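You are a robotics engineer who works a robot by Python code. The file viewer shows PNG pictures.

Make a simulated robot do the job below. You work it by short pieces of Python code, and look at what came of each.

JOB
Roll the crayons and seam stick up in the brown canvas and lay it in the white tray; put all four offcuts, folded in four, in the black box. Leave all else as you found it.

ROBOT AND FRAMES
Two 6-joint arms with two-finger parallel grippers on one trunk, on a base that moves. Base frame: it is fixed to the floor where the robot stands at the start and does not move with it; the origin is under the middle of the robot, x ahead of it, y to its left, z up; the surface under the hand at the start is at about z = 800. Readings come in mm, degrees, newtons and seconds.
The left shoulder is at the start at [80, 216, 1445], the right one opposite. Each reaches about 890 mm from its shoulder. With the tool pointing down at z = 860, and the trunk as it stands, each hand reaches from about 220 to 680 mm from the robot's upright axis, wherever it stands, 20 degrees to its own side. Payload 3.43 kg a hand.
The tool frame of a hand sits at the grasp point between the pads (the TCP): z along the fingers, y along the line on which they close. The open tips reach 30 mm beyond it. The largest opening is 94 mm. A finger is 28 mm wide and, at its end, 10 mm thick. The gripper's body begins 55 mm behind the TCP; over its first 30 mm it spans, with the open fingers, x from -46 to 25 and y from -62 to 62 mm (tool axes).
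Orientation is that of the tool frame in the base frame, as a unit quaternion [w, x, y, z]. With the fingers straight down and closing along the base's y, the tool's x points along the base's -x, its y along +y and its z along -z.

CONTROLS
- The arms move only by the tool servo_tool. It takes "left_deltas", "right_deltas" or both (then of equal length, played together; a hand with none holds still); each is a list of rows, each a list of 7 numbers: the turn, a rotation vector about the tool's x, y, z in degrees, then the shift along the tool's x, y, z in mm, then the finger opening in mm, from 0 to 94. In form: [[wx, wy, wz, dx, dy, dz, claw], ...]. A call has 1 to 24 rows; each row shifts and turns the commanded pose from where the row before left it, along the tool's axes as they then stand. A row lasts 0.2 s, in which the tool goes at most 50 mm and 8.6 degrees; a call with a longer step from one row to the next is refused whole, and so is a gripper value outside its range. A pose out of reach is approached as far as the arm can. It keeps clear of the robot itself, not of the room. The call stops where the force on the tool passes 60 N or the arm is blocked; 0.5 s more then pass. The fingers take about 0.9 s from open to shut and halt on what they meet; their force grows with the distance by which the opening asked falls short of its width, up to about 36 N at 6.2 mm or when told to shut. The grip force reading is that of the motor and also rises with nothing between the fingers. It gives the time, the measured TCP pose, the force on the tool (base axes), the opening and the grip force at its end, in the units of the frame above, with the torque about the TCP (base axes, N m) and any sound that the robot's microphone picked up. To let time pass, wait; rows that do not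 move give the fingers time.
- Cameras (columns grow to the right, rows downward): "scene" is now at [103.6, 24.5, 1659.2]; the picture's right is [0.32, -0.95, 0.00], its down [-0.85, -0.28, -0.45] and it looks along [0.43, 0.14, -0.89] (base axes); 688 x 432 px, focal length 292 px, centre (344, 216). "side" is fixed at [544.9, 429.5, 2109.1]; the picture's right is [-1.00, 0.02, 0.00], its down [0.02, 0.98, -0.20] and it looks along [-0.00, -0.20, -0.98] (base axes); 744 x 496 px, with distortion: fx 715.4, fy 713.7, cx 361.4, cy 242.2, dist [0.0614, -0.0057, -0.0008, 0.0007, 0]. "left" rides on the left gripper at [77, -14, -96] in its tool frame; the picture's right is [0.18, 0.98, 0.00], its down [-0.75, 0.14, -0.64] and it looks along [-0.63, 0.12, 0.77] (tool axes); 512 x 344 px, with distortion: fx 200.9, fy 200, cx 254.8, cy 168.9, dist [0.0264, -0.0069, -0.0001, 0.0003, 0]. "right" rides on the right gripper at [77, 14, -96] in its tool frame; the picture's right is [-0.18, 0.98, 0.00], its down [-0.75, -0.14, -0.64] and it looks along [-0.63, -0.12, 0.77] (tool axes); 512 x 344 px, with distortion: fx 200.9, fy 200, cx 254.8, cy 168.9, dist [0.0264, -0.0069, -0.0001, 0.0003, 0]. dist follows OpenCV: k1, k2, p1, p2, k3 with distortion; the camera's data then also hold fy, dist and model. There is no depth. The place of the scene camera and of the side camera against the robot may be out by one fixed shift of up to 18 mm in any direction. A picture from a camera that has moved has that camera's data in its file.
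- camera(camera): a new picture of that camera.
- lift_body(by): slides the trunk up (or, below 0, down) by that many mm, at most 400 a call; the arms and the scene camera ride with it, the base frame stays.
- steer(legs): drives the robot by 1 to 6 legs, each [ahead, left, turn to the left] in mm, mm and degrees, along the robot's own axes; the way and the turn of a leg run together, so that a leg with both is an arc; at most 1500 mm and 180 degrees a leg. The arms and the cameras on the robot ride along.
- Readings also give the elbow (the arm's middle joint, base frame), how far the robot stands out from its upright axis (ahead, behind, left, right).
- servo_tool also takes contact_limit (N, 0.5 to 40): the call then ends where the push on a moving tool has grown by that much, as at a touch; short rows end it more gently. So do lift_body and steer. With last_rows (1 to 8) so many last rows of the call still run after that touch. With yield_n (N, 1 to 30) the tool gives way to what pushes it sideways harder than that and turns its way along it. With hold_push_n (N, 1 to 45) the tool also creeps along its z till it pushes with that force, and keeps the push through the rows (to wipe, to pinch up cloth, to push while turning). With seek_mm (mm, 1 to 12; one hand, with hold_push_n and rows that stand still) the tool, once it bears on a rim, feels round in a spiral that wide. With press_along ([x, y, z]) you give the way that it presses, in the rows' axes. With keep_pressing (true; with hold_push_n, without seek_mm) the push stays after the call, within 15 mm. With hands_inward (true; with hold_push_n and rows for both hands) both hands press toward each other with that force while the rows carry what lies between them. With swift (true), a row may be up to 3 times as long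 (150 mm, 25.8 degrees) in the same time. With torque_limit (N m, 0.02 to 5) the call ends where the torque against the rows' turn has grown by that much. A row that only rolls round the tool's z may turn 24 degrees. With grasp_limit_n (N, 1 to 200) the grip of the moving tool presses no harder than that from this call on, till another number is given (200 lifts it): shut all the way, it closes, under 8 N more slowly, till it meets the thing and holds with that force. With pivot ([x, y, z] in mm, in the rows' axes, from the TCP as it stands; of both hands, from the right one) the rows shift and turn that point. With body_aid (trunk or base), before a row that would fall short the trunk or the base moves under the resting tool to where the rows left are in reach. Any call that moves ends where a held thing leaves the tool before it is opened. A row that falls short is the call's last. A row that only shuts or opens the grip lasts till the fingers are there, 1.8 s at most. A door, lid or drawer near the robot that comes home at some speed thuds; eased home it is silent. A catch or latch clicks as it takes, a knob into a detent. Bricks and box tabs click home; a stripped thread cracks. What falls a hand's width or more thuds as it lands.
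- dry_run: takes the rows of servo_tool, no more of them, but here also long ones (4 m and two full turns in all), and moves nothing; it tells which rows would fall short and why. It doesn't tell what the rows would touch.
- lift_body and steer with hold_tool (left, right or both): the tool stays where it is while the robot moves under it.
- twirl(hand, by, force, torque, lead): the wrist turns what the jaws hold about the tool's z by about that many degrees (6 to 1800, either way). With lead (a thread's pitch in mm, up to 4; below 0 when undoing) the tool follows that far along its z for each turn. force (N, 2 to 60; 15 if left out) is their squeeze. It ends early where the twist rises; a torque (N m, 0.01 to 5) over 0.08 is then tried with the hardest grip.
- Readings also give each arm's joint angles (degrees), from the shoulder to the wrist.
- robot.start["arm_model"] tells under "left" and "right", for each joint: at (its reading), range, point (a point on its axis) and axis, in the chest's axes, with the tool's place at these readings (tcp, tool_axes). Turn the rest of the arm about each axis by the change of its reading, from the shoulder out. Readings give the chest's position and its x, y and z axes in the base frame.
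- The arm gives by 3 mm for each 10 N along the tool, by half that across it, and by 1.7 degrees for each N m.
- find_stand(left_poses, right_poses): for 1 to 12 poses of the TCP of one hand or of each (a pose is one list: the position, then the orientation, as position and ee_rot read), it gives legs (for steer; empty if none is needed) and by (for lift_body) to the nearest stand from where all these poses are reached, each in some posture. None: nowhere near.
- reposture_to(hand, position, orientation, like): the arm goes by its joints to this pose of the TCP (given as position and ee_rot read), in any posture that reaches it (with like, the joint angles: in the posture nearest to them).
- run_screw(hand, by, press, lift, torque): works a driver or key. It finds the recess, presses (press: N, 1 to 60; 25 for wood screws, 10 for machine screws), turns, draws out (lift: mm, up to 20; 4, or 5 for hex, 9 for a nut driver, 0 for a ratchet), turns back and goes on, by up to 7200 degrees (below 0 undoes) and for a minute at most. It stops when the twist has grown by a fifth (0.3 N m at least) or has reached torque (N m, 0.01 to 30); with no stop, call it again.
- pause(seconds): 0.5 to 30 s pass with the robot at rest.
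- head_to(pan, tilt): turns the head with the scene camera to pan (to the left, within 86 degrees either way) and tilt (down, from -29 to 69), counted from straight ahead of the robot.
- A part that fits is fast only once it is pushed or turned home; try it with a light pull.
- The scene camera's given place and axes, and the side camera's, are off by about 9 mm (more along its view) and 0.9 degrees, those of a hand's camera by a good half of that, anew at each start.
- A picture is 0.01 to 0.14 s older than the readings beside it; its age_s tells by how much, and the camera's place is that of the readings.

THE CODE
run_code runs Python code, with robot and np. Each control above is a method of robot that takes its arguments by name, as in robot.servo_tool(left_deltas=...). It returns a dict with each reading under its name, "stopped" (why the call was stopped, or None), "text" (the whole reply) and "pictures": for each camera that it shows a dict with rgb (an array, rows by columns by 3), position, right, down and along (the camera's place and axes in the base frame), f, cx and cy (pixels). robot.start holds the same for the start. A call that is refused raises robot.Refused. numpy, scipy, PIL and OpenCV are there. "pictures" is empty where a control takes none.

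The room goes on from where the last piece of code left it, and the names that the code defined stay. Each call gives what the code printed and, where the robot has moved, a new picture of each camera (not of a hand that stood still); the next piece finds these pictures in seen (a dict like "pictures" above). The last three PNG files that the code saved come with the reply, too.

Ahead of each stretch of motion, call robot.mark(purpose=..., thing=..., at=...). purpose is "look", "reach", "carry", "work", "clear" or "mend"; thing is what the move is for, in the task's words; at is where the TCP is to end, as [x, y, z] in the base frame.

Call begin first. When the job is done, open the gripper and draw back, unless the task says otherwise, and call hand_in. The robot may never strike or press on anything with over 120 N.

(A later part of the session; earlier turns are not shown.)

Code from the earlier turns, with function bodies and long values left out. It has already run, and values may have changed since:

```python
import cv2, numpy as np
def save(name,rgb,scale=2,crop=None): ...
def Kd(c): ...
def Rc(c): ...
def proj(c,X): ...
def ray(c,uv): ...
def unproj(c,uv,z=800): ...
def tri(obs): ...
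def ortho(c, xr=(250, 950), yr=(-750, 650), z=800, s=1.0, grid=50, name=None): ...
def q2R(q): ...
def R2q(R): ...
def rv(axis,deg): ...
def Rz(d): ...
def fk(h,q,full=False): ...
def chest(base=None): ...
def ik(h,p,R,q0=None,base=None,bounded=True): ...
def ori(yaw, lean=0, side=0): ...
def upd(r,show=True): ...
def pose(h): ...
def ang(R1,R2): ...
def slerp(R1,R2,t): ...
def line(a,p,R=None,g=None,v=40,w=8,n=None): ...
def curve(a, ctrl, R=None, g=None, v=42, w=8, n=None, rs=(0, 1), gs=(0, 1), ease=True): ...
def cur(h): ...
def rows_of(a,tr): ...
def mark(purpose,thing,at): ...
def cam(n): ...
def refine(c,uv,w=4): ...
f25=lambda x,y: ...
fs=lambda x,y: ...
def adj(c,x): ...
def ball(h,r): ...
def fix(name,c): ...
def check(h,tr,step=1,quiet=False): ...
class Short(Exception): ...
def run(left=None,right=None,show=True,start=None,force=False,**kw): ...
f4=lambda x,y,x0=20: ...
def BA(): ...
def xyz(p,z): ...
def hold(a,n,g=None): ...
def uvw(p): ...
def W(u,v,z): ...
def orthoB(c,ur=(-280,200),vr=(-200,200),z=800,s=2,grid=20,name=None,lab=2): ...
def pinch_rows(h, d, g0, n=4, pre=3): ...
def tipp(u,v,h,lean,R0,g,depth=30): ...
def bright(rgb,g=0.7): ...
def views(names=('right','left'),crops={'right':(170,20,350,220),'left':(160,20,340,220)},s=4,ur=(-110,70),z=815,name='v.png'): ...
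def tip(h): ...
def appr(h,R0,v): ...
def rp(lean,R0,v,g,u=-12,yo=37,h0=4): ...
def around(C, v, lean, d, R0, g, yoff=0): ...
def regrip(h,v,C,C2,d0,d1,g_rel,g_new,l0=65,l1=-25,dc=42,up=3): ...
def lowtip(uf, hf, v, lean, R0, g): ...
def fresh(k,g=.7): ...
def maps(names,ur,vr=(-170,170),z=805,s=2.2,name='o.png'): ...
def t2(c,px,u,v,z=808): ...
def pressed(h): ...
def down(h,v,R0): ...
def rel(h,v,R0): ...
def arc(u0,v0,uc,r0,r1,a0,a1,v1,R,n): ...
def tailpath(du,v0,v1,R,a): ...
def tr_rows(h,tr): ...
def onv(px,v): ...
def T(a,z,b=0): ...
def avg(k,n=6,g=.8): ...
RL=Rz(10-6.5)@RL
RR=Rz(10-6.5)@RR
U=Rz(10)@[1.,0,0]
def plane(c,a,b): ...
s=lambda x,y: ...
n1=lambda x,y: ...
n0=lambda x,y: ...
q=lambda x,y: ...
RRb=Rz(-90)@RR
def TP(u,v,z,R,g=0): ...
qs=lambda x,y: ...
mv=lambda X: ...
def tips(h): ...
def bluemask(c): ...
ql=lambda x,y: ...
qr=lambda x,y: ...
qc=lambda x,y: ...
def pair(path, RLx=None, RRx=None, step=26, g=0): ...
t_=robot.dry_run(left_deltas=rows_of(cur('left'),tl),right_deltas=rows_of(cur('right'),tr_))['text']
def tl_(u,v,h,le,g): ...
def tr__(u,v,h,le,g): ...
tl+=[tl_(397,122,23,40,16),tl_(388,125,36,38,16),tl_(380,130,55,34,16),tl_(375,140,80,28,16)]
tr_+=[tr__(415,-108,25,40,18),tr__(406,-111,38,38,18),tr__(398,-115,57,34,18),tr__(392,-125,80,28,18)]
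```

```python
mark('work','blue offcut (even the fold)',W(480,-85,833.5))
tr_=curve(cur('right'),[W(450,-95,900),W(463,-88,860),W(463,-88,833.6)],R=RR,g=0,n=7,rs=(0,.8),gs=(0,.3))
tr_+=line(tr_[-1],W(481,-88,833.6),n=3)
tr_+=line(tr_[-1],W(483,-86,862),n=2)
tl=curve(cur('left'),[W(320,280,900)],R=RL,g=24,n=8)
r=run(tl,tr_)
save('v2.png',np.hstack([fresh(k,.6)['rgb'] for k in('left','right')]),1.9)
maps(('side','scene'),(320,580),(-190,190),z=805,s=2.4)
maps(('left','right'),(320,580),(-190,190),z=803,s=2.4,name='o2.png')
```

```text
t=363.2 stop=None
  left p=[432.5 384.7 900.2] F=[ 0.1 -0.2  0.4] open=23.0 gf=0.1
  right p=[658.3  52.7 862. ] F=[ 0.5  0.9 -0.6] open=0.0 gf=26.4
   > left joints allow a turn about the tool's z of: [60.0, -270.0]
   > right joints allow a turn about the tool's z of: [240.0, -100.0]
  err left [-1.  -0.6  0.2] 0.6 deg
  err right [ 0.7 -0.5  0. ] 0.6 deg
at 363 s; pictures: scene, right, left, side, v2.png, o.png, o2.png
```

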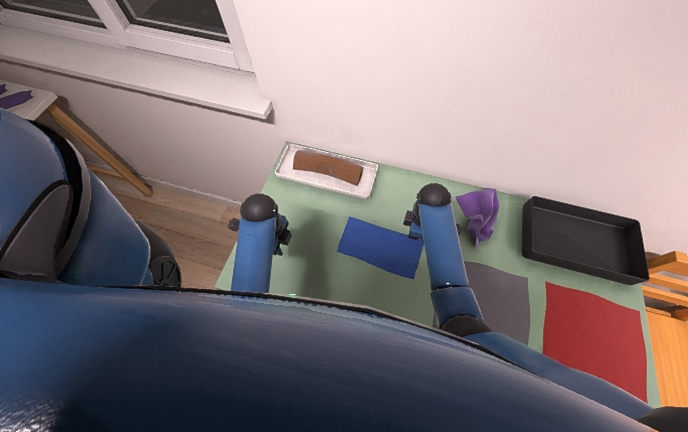

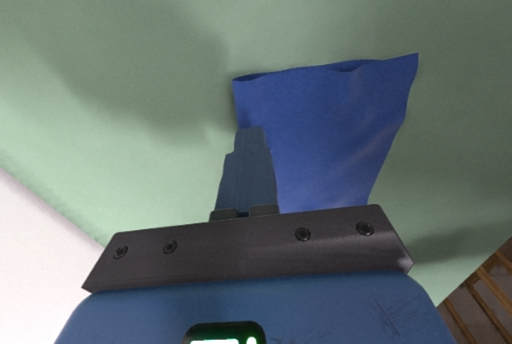

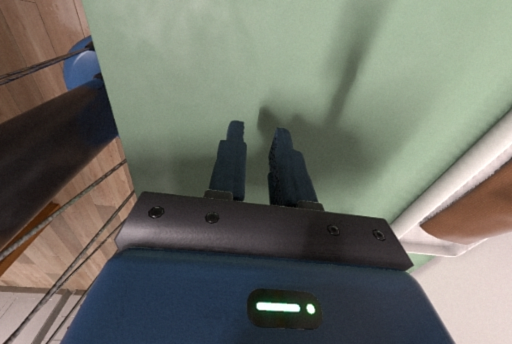

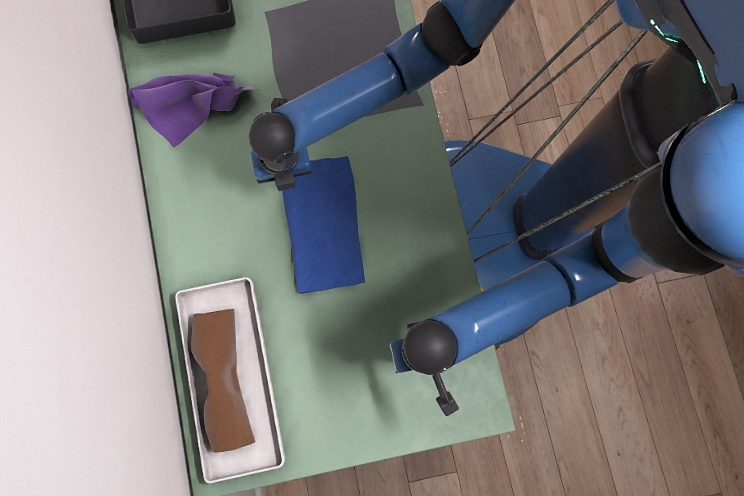

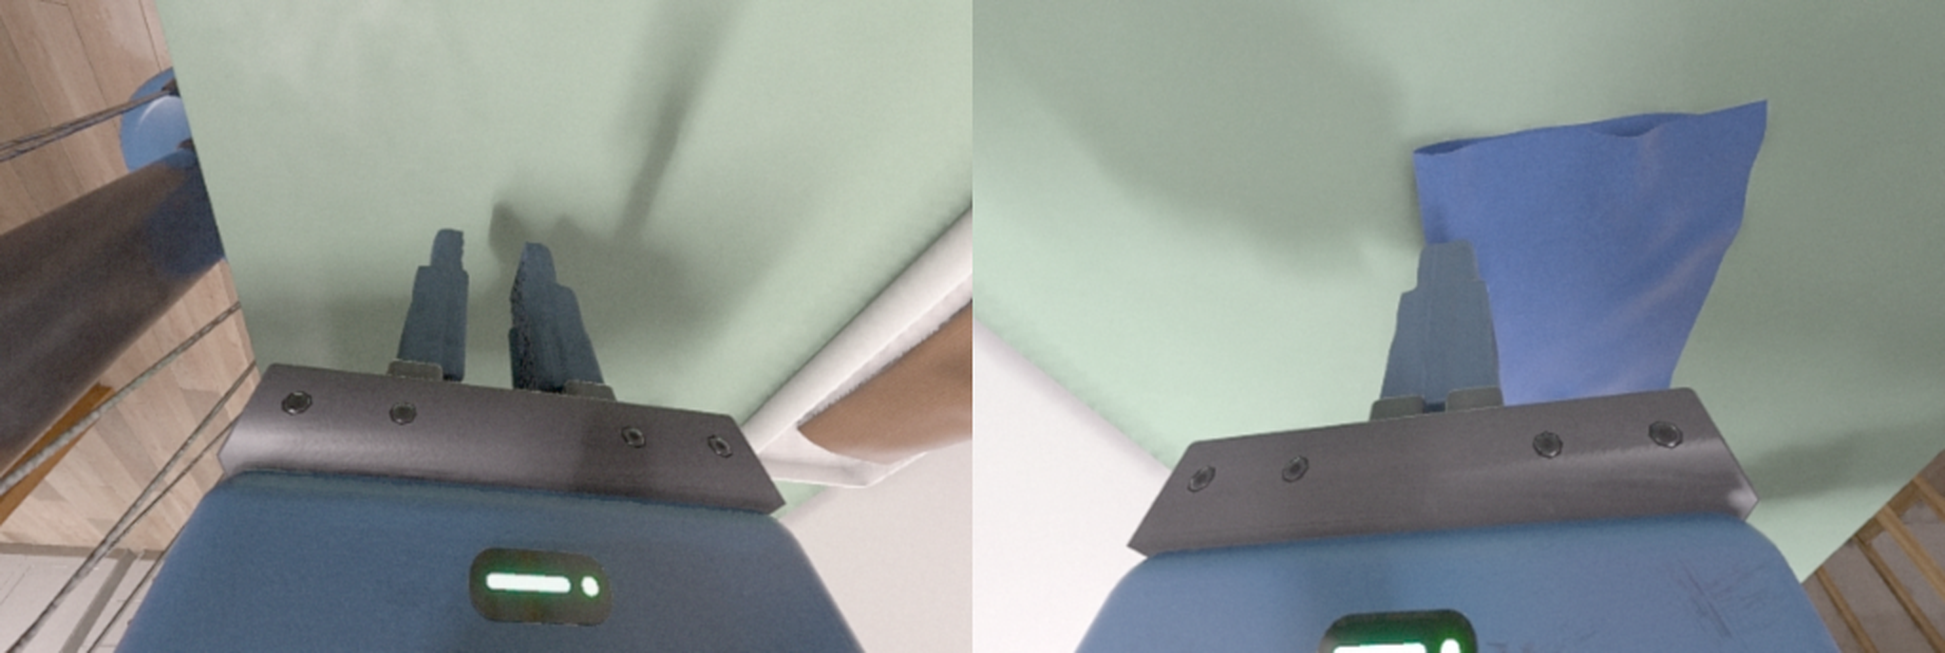

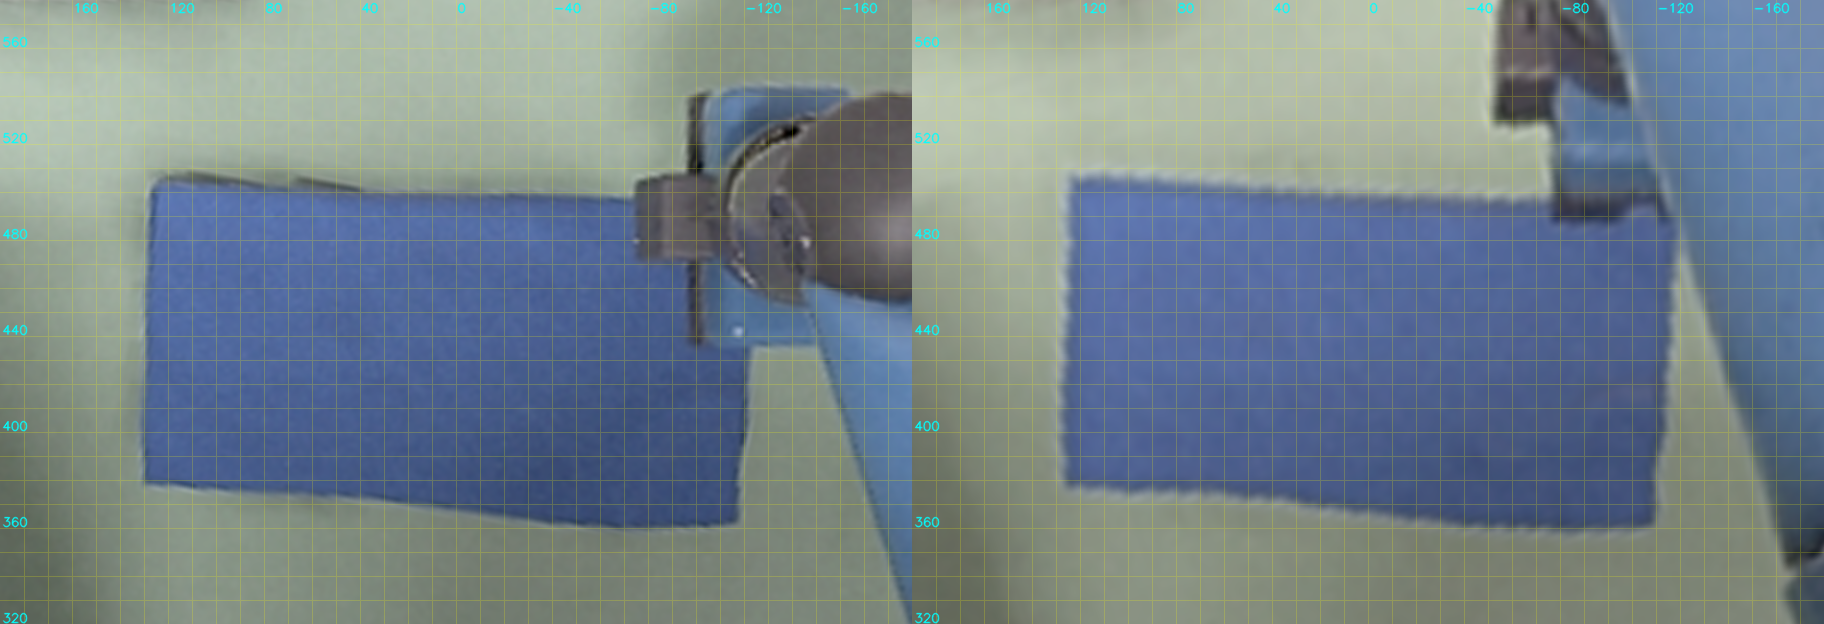

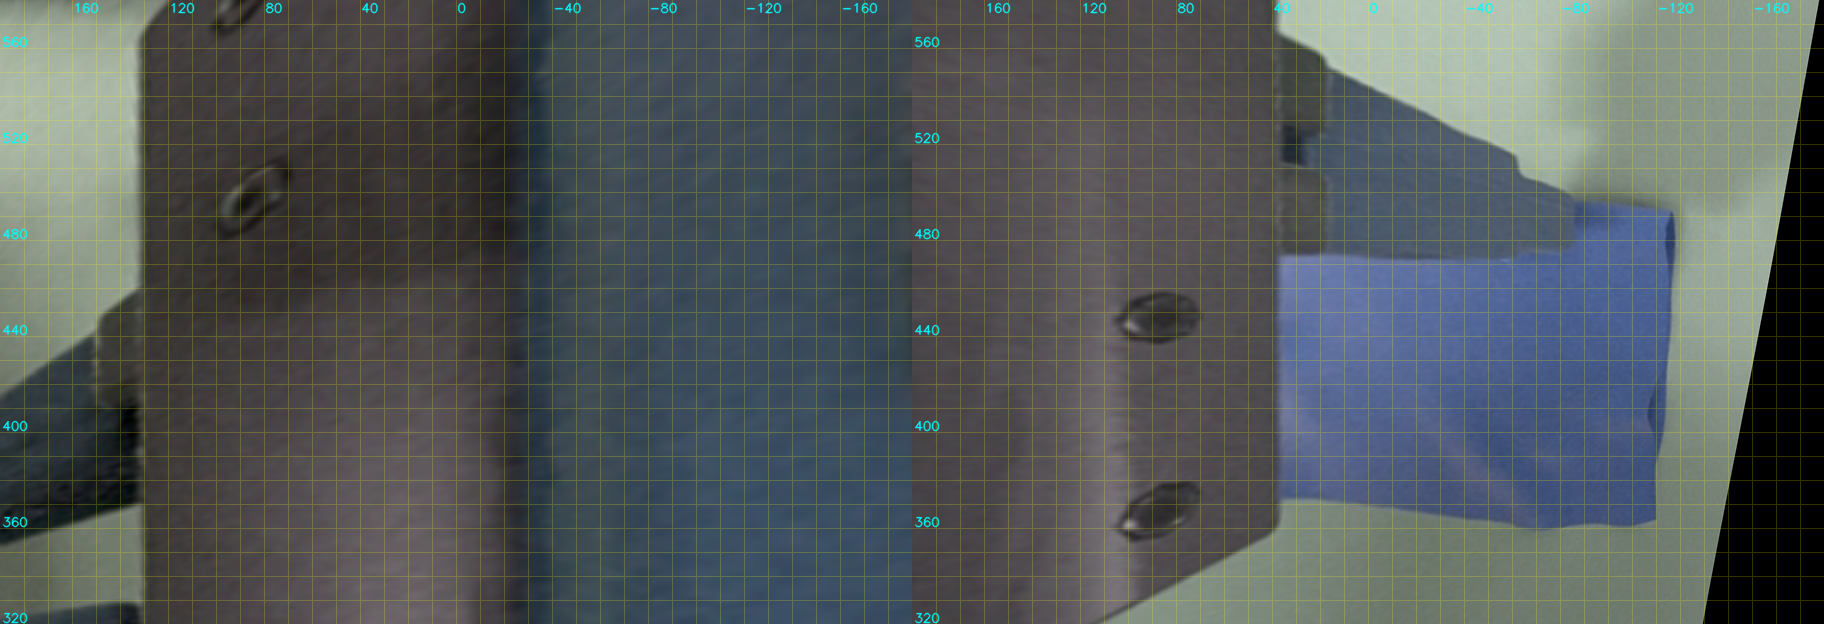

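```python
Rp=Rz(-3)@RRb
mark('reach','blue offcut (middle of the strip)',W(436,6,832))
tr_=curve(cur('right'),[W(460,-30,890),W(436,6,875),W(436,6,834)],R=Rp,g=34,rs=(0,.9),w=8.5)
r=run(right=tr_,show=False)
r=run(right=pinch_rows('right',0*U,34,n=2,pre=3),hold_push_n=7,grasp_limit_n=200)
save('v2.png',fresh('right',.6)['rgb'],3)
```

```text
t=368.8 stop=None
  left p=[432.3 384.8 900.3] F=[ 0.2 -0.3  0.4] open=23.0 gf=0.2
  right p=[595.1 136.1 831.5] F=[0.9 2.4 6.6] open=1.9 gf=27.2
   > right joints allow a turn about the tool's z of: [130.0, -200.0]
  err right [-0.1  0.2 -3.5] 0.2 deg
at 369 s; pictures: scene, right, side, v2.png
```

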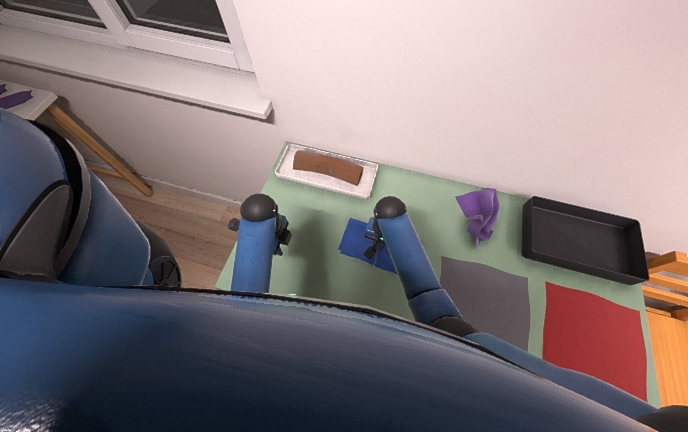

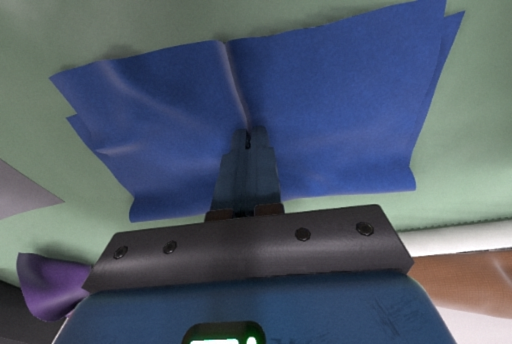

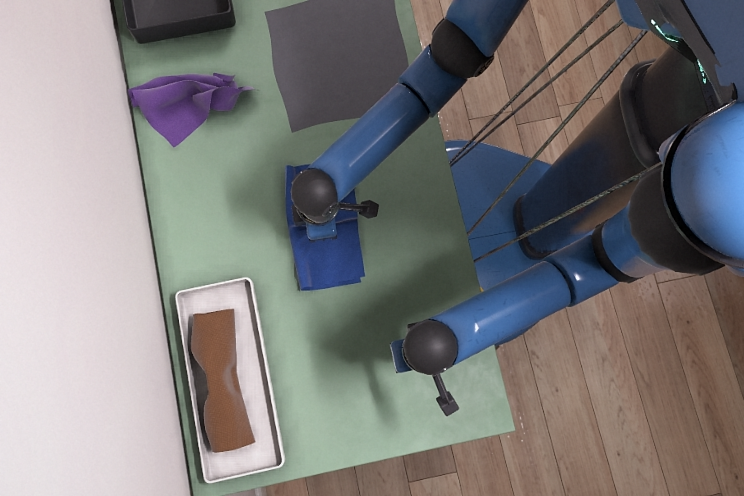

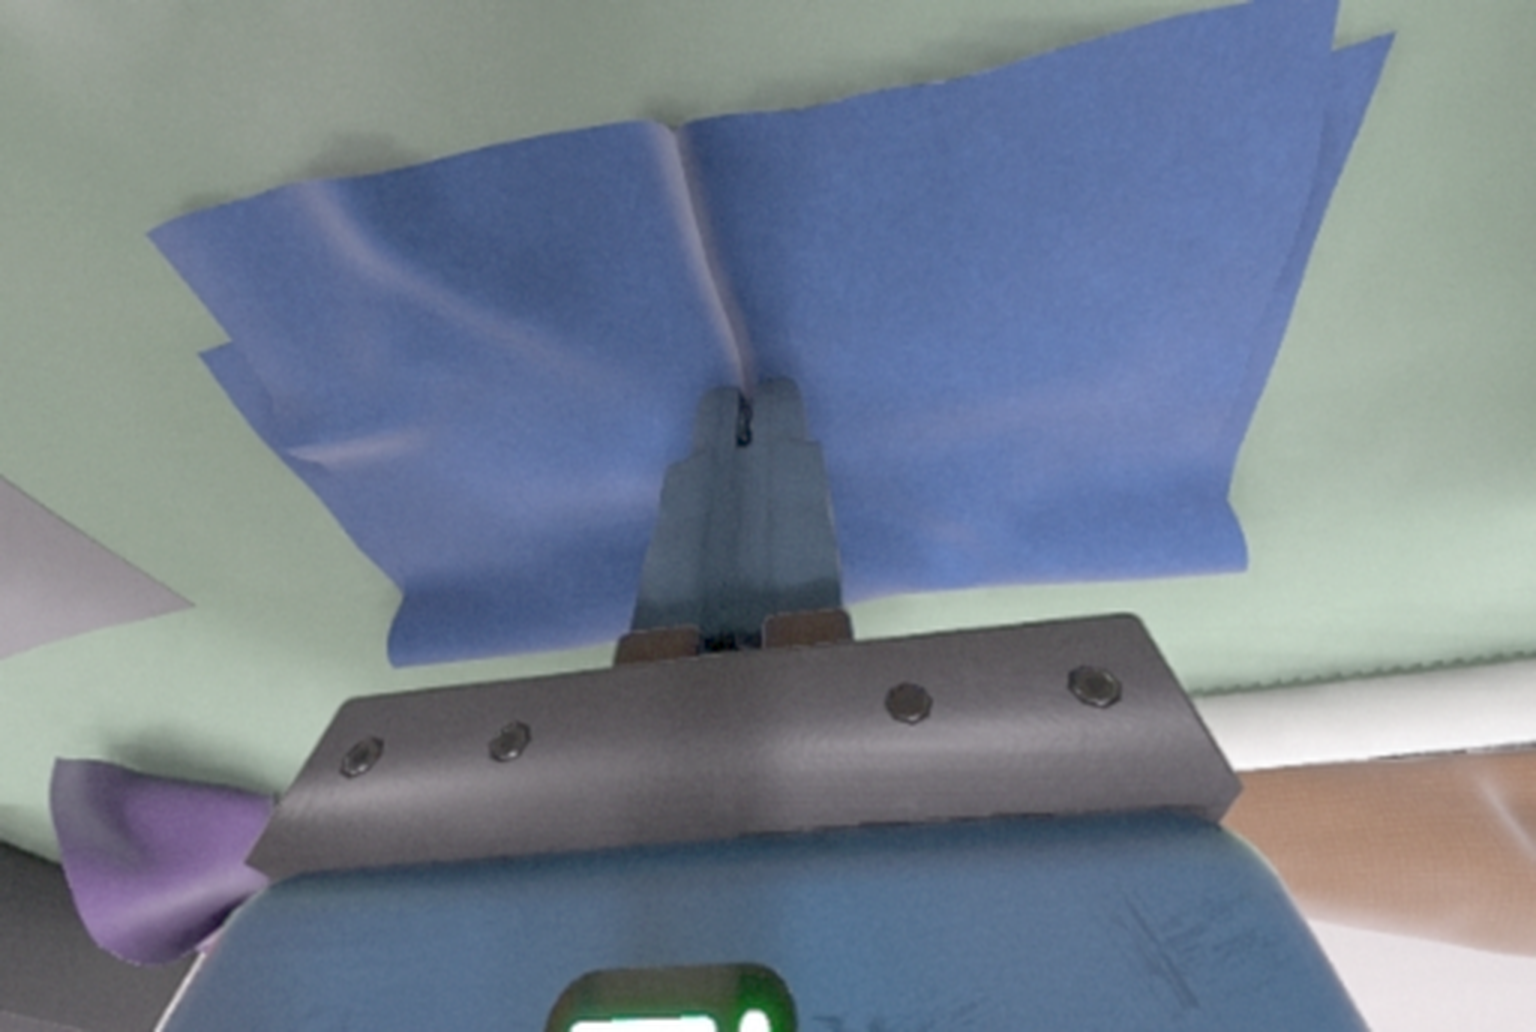

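```python
mark('mend','blue offcut (both layers)',W(484,3,832))
a=pressed('right')
tr_=hold(a,4,33)
tr_+=line(tr_[-1],W(440,6,852),g=40,n=2)
tr_+=line(tr_[-1],W(481,3.5,852),g=84,n=3)
r=run(right=tr_,start={'right':a})
c=fresh('right',.6);save('v2.png',c['rgb'],3)
maps(('side','right'),(320,580),(-190,190),z=803,s=2.4)
```

```text
t=371.6 stop=None
  left p=[432.7 384.8 900.2] F=[-0.4 -1.   0.6] open=23.0 gf=0.0
  right p=[640.2 140.8 851.7] F=[1.  1.3 1.2] open=83.8 gf=0.1
   > right joints allow a turn about the tool's z of: [140.0, -200.0]
  err right [ 0.1 -0.2 -0.3] 0.2 deg
at 372 s; pictures: scene, right, side, v2.png, o.png
```

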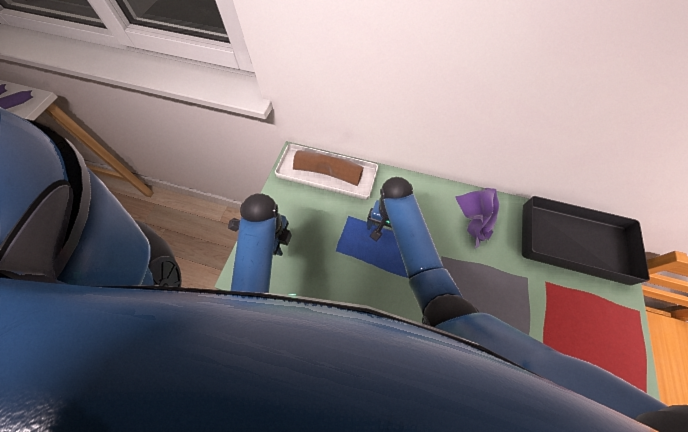

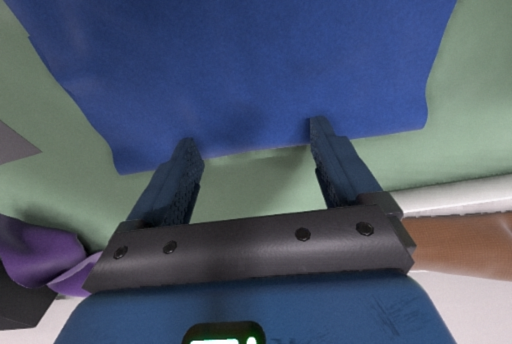

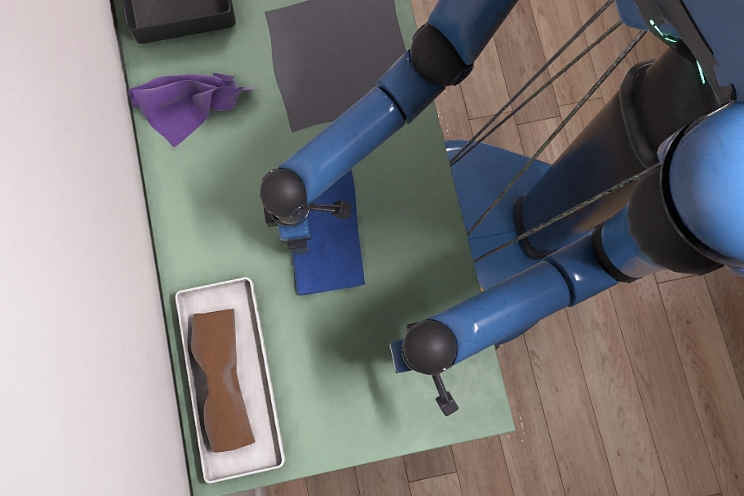

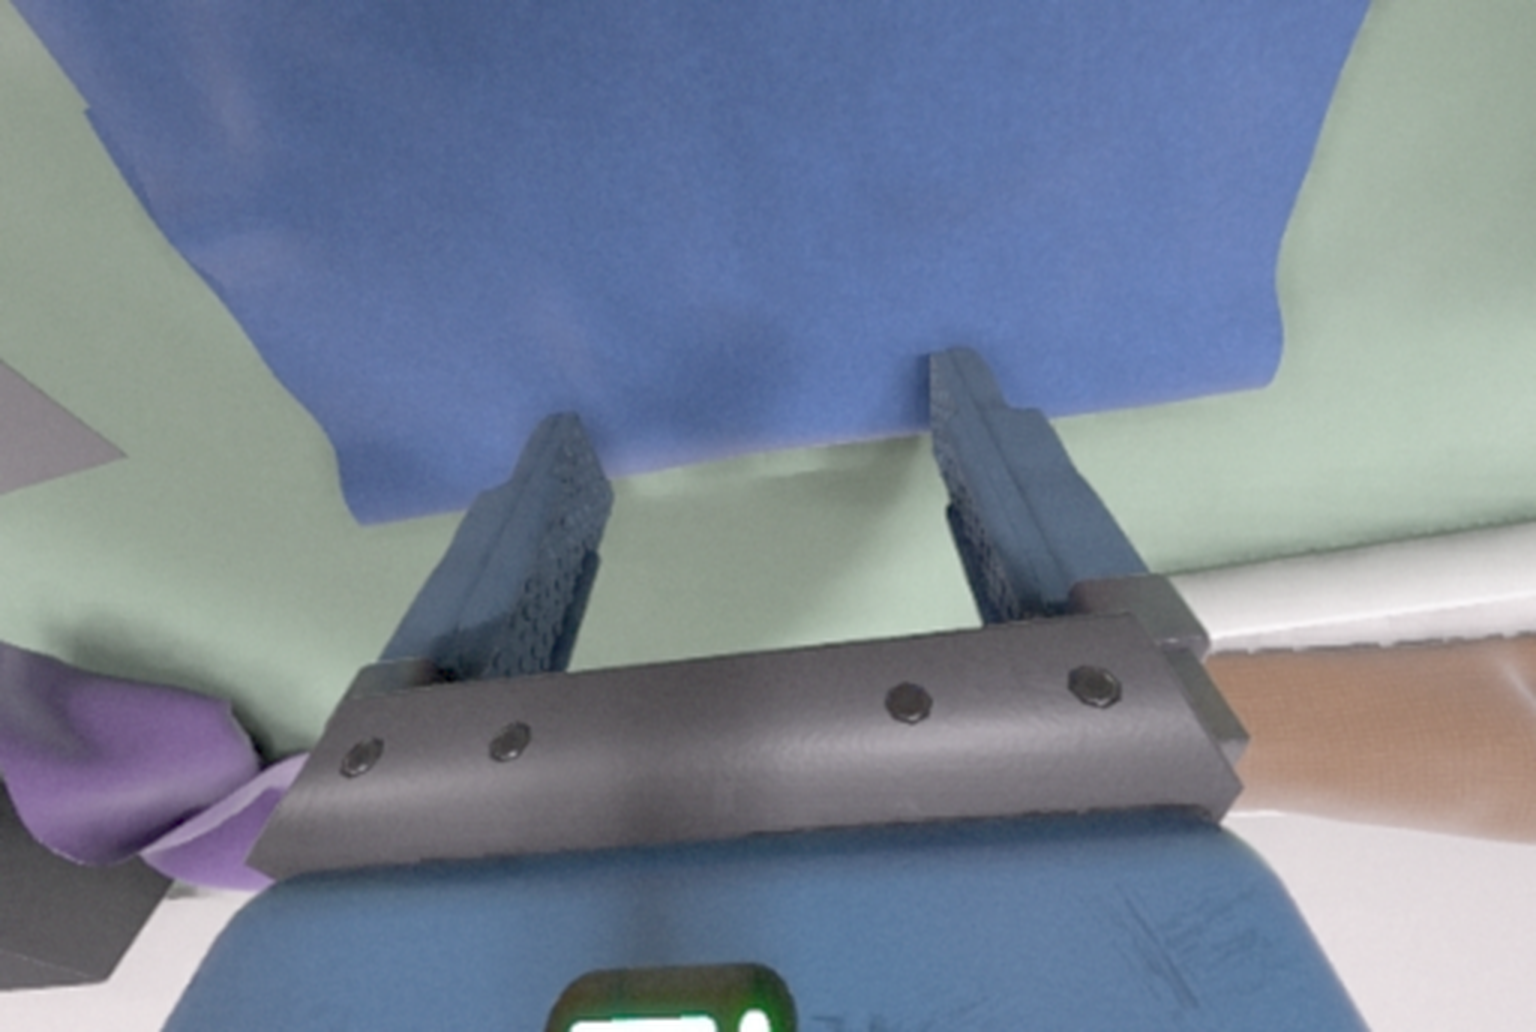

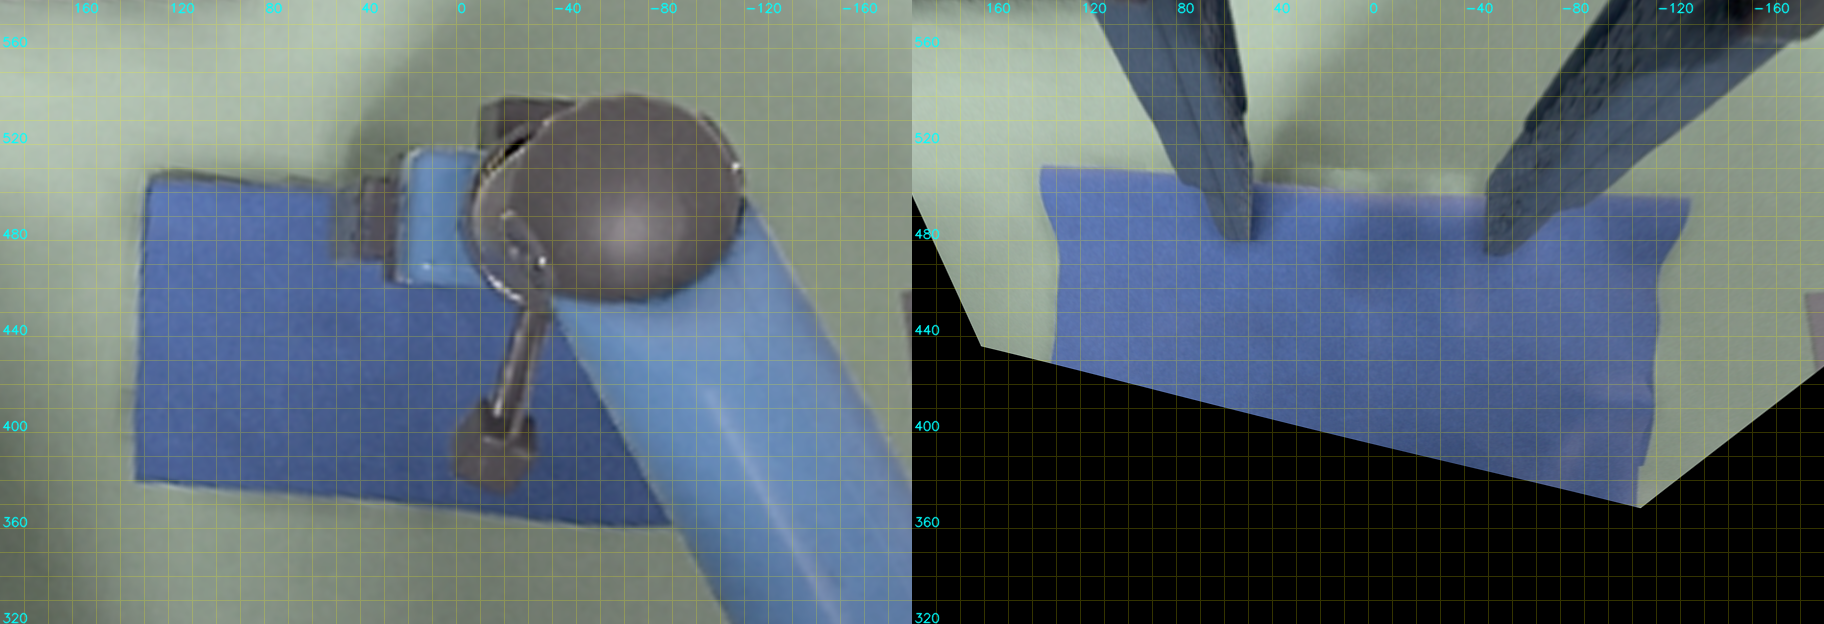

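```python
mark('work','blue offcut (second fold)',W(484,8,832))
run(right=line(cur('right'),W(483,8,833.5),n=2),show=False)
a=cur('right')
tr_=hold(a,2)+[(a[0],a[1],g) for g in(70,56,42,28,18,18,18)]
r=run(right=tr_,hold_push_n=5)
c=fresh('right',.6);save('v2.png',c['rgb'],3)
maps(('side','scene'),(320,580),(-190,190),z=803,s=2.4)
```

```text
t=376.5 stop=None
  left p=[432.4 384.7 900.3] F=[-0.5 -1.1  0.6] open=23.0 gf=0.1
  right p=[641.  146.3 831.5] F=[-0.4  1.9  4.8] open=17.3 gf=1.1
   > right joints allow a turn about the tool's z of: [140.0, -200.0]
  err right [ 0.   0.1 -1.6] 0.2 deg
at 377 s; pictures: scene, right, side, v2.png, o.png
```

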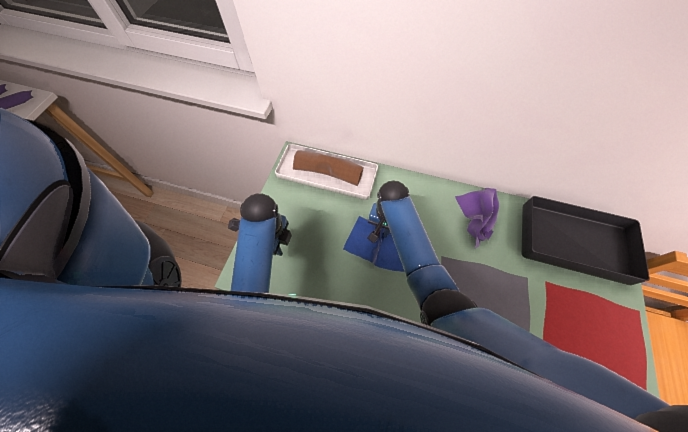

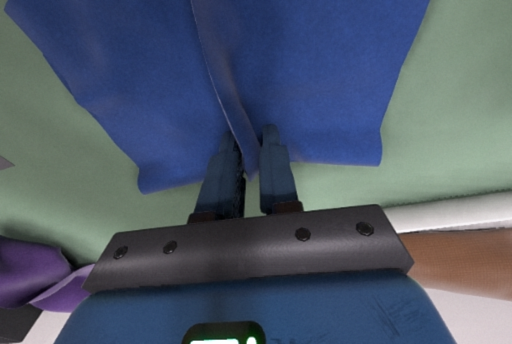

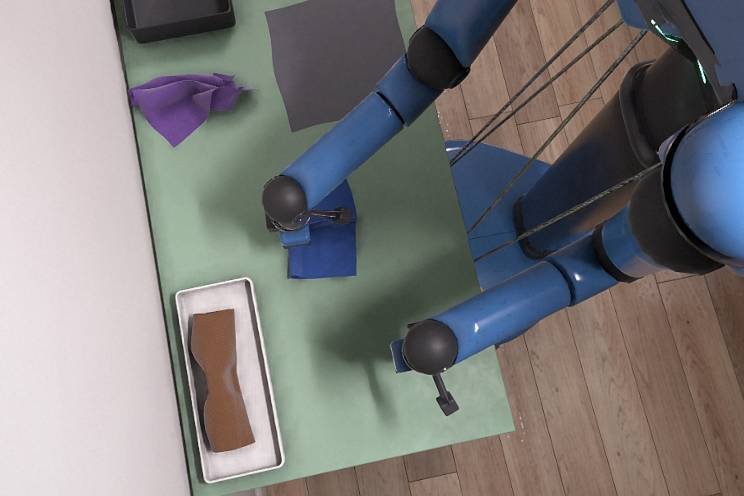

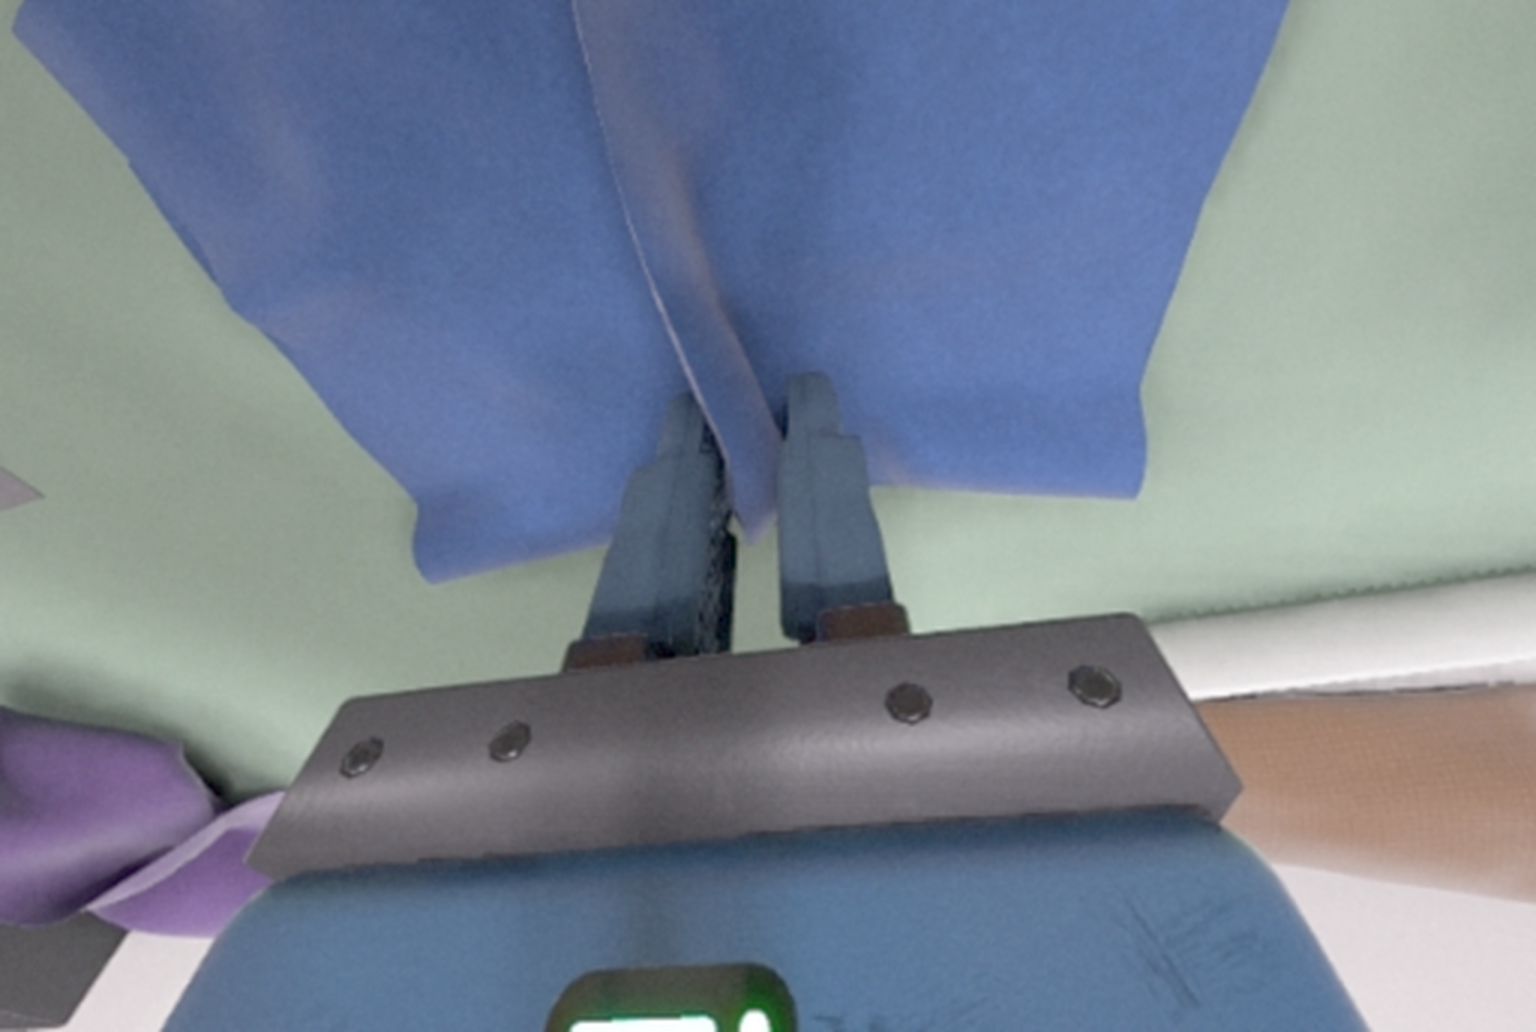

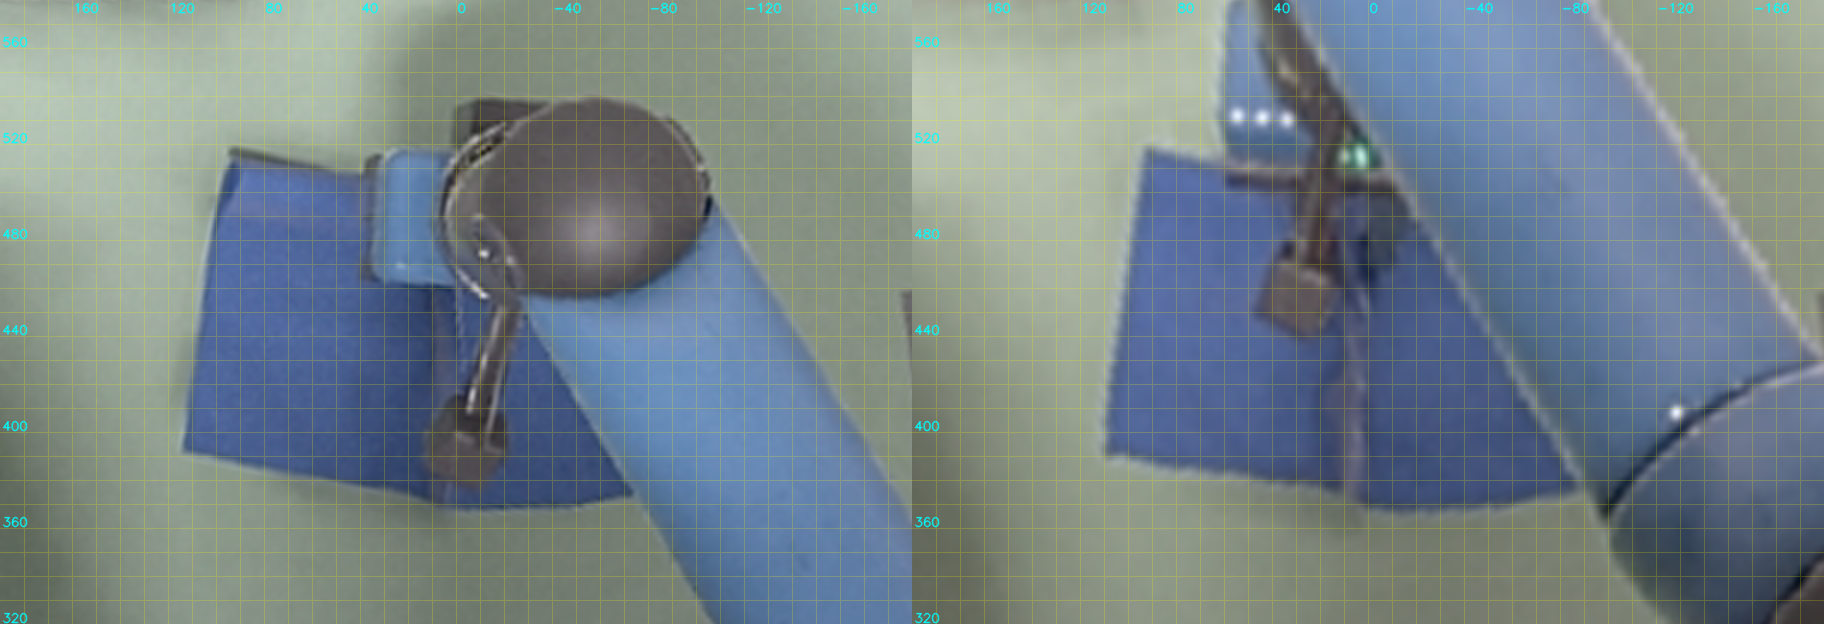

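```python
a=pressed('right')
tr_=[(W(483,8,838),Rp,18),(W(483,8,840),Rp,36),(W(481,8,840),Rp,36)]
tr_+=line(tr_[-1],W(439,9,840),n=3)
tr_+=line(tr_[-1],W(439,9,833),n=1)
tr_+=hold(tr_[-1],1,20)+hold(tr_[-1],5,0)
r=run(right=tr_,start={'right':a})
c=fresh('right',.6);save('v3.png',c['rgb'],2.5)
tr_=line(cur('right'),W(439,9,905),n=5)
r=run(right=tr_)
c=fresh('right',.6);save('v2.png',c['rgb'],2.5)
maps(('side','scene'),(320,580),(-190,190),z=803,s=2.4)
```

```text
t=385.0 stop=None
  left p=[432.7 384.8 900.2] F=[-0.6 -1.   0.7] open=23.0 gf=0.0
  right p=[597.7 138.3 832.4] F=[0.4 2.2 1. ] open=6.3 gf=21.1
   > right joints allow a turn about the tool's z of: [130.0, -200.0]
  err right [-0.1 -0.8 -0.6] 0.5 deg
t=386.5 stop=None
  left p=[432.7 384.8 900.2] F=[-0.6 -1.   0.7] open=23.0 gf=0.0
  right p=[597.5 139.1 905.3] F=[ 0.8  1.5 -0.5] open=6.3 gf=21.1
   > right joints allow a turn about the tool's z of: [130.0, -200.0]
  err right [-0.3  0.   0.3] 0.0 deg
at 386 s; pictures: scene, right, side, v3.png, v2.png, o.png
```

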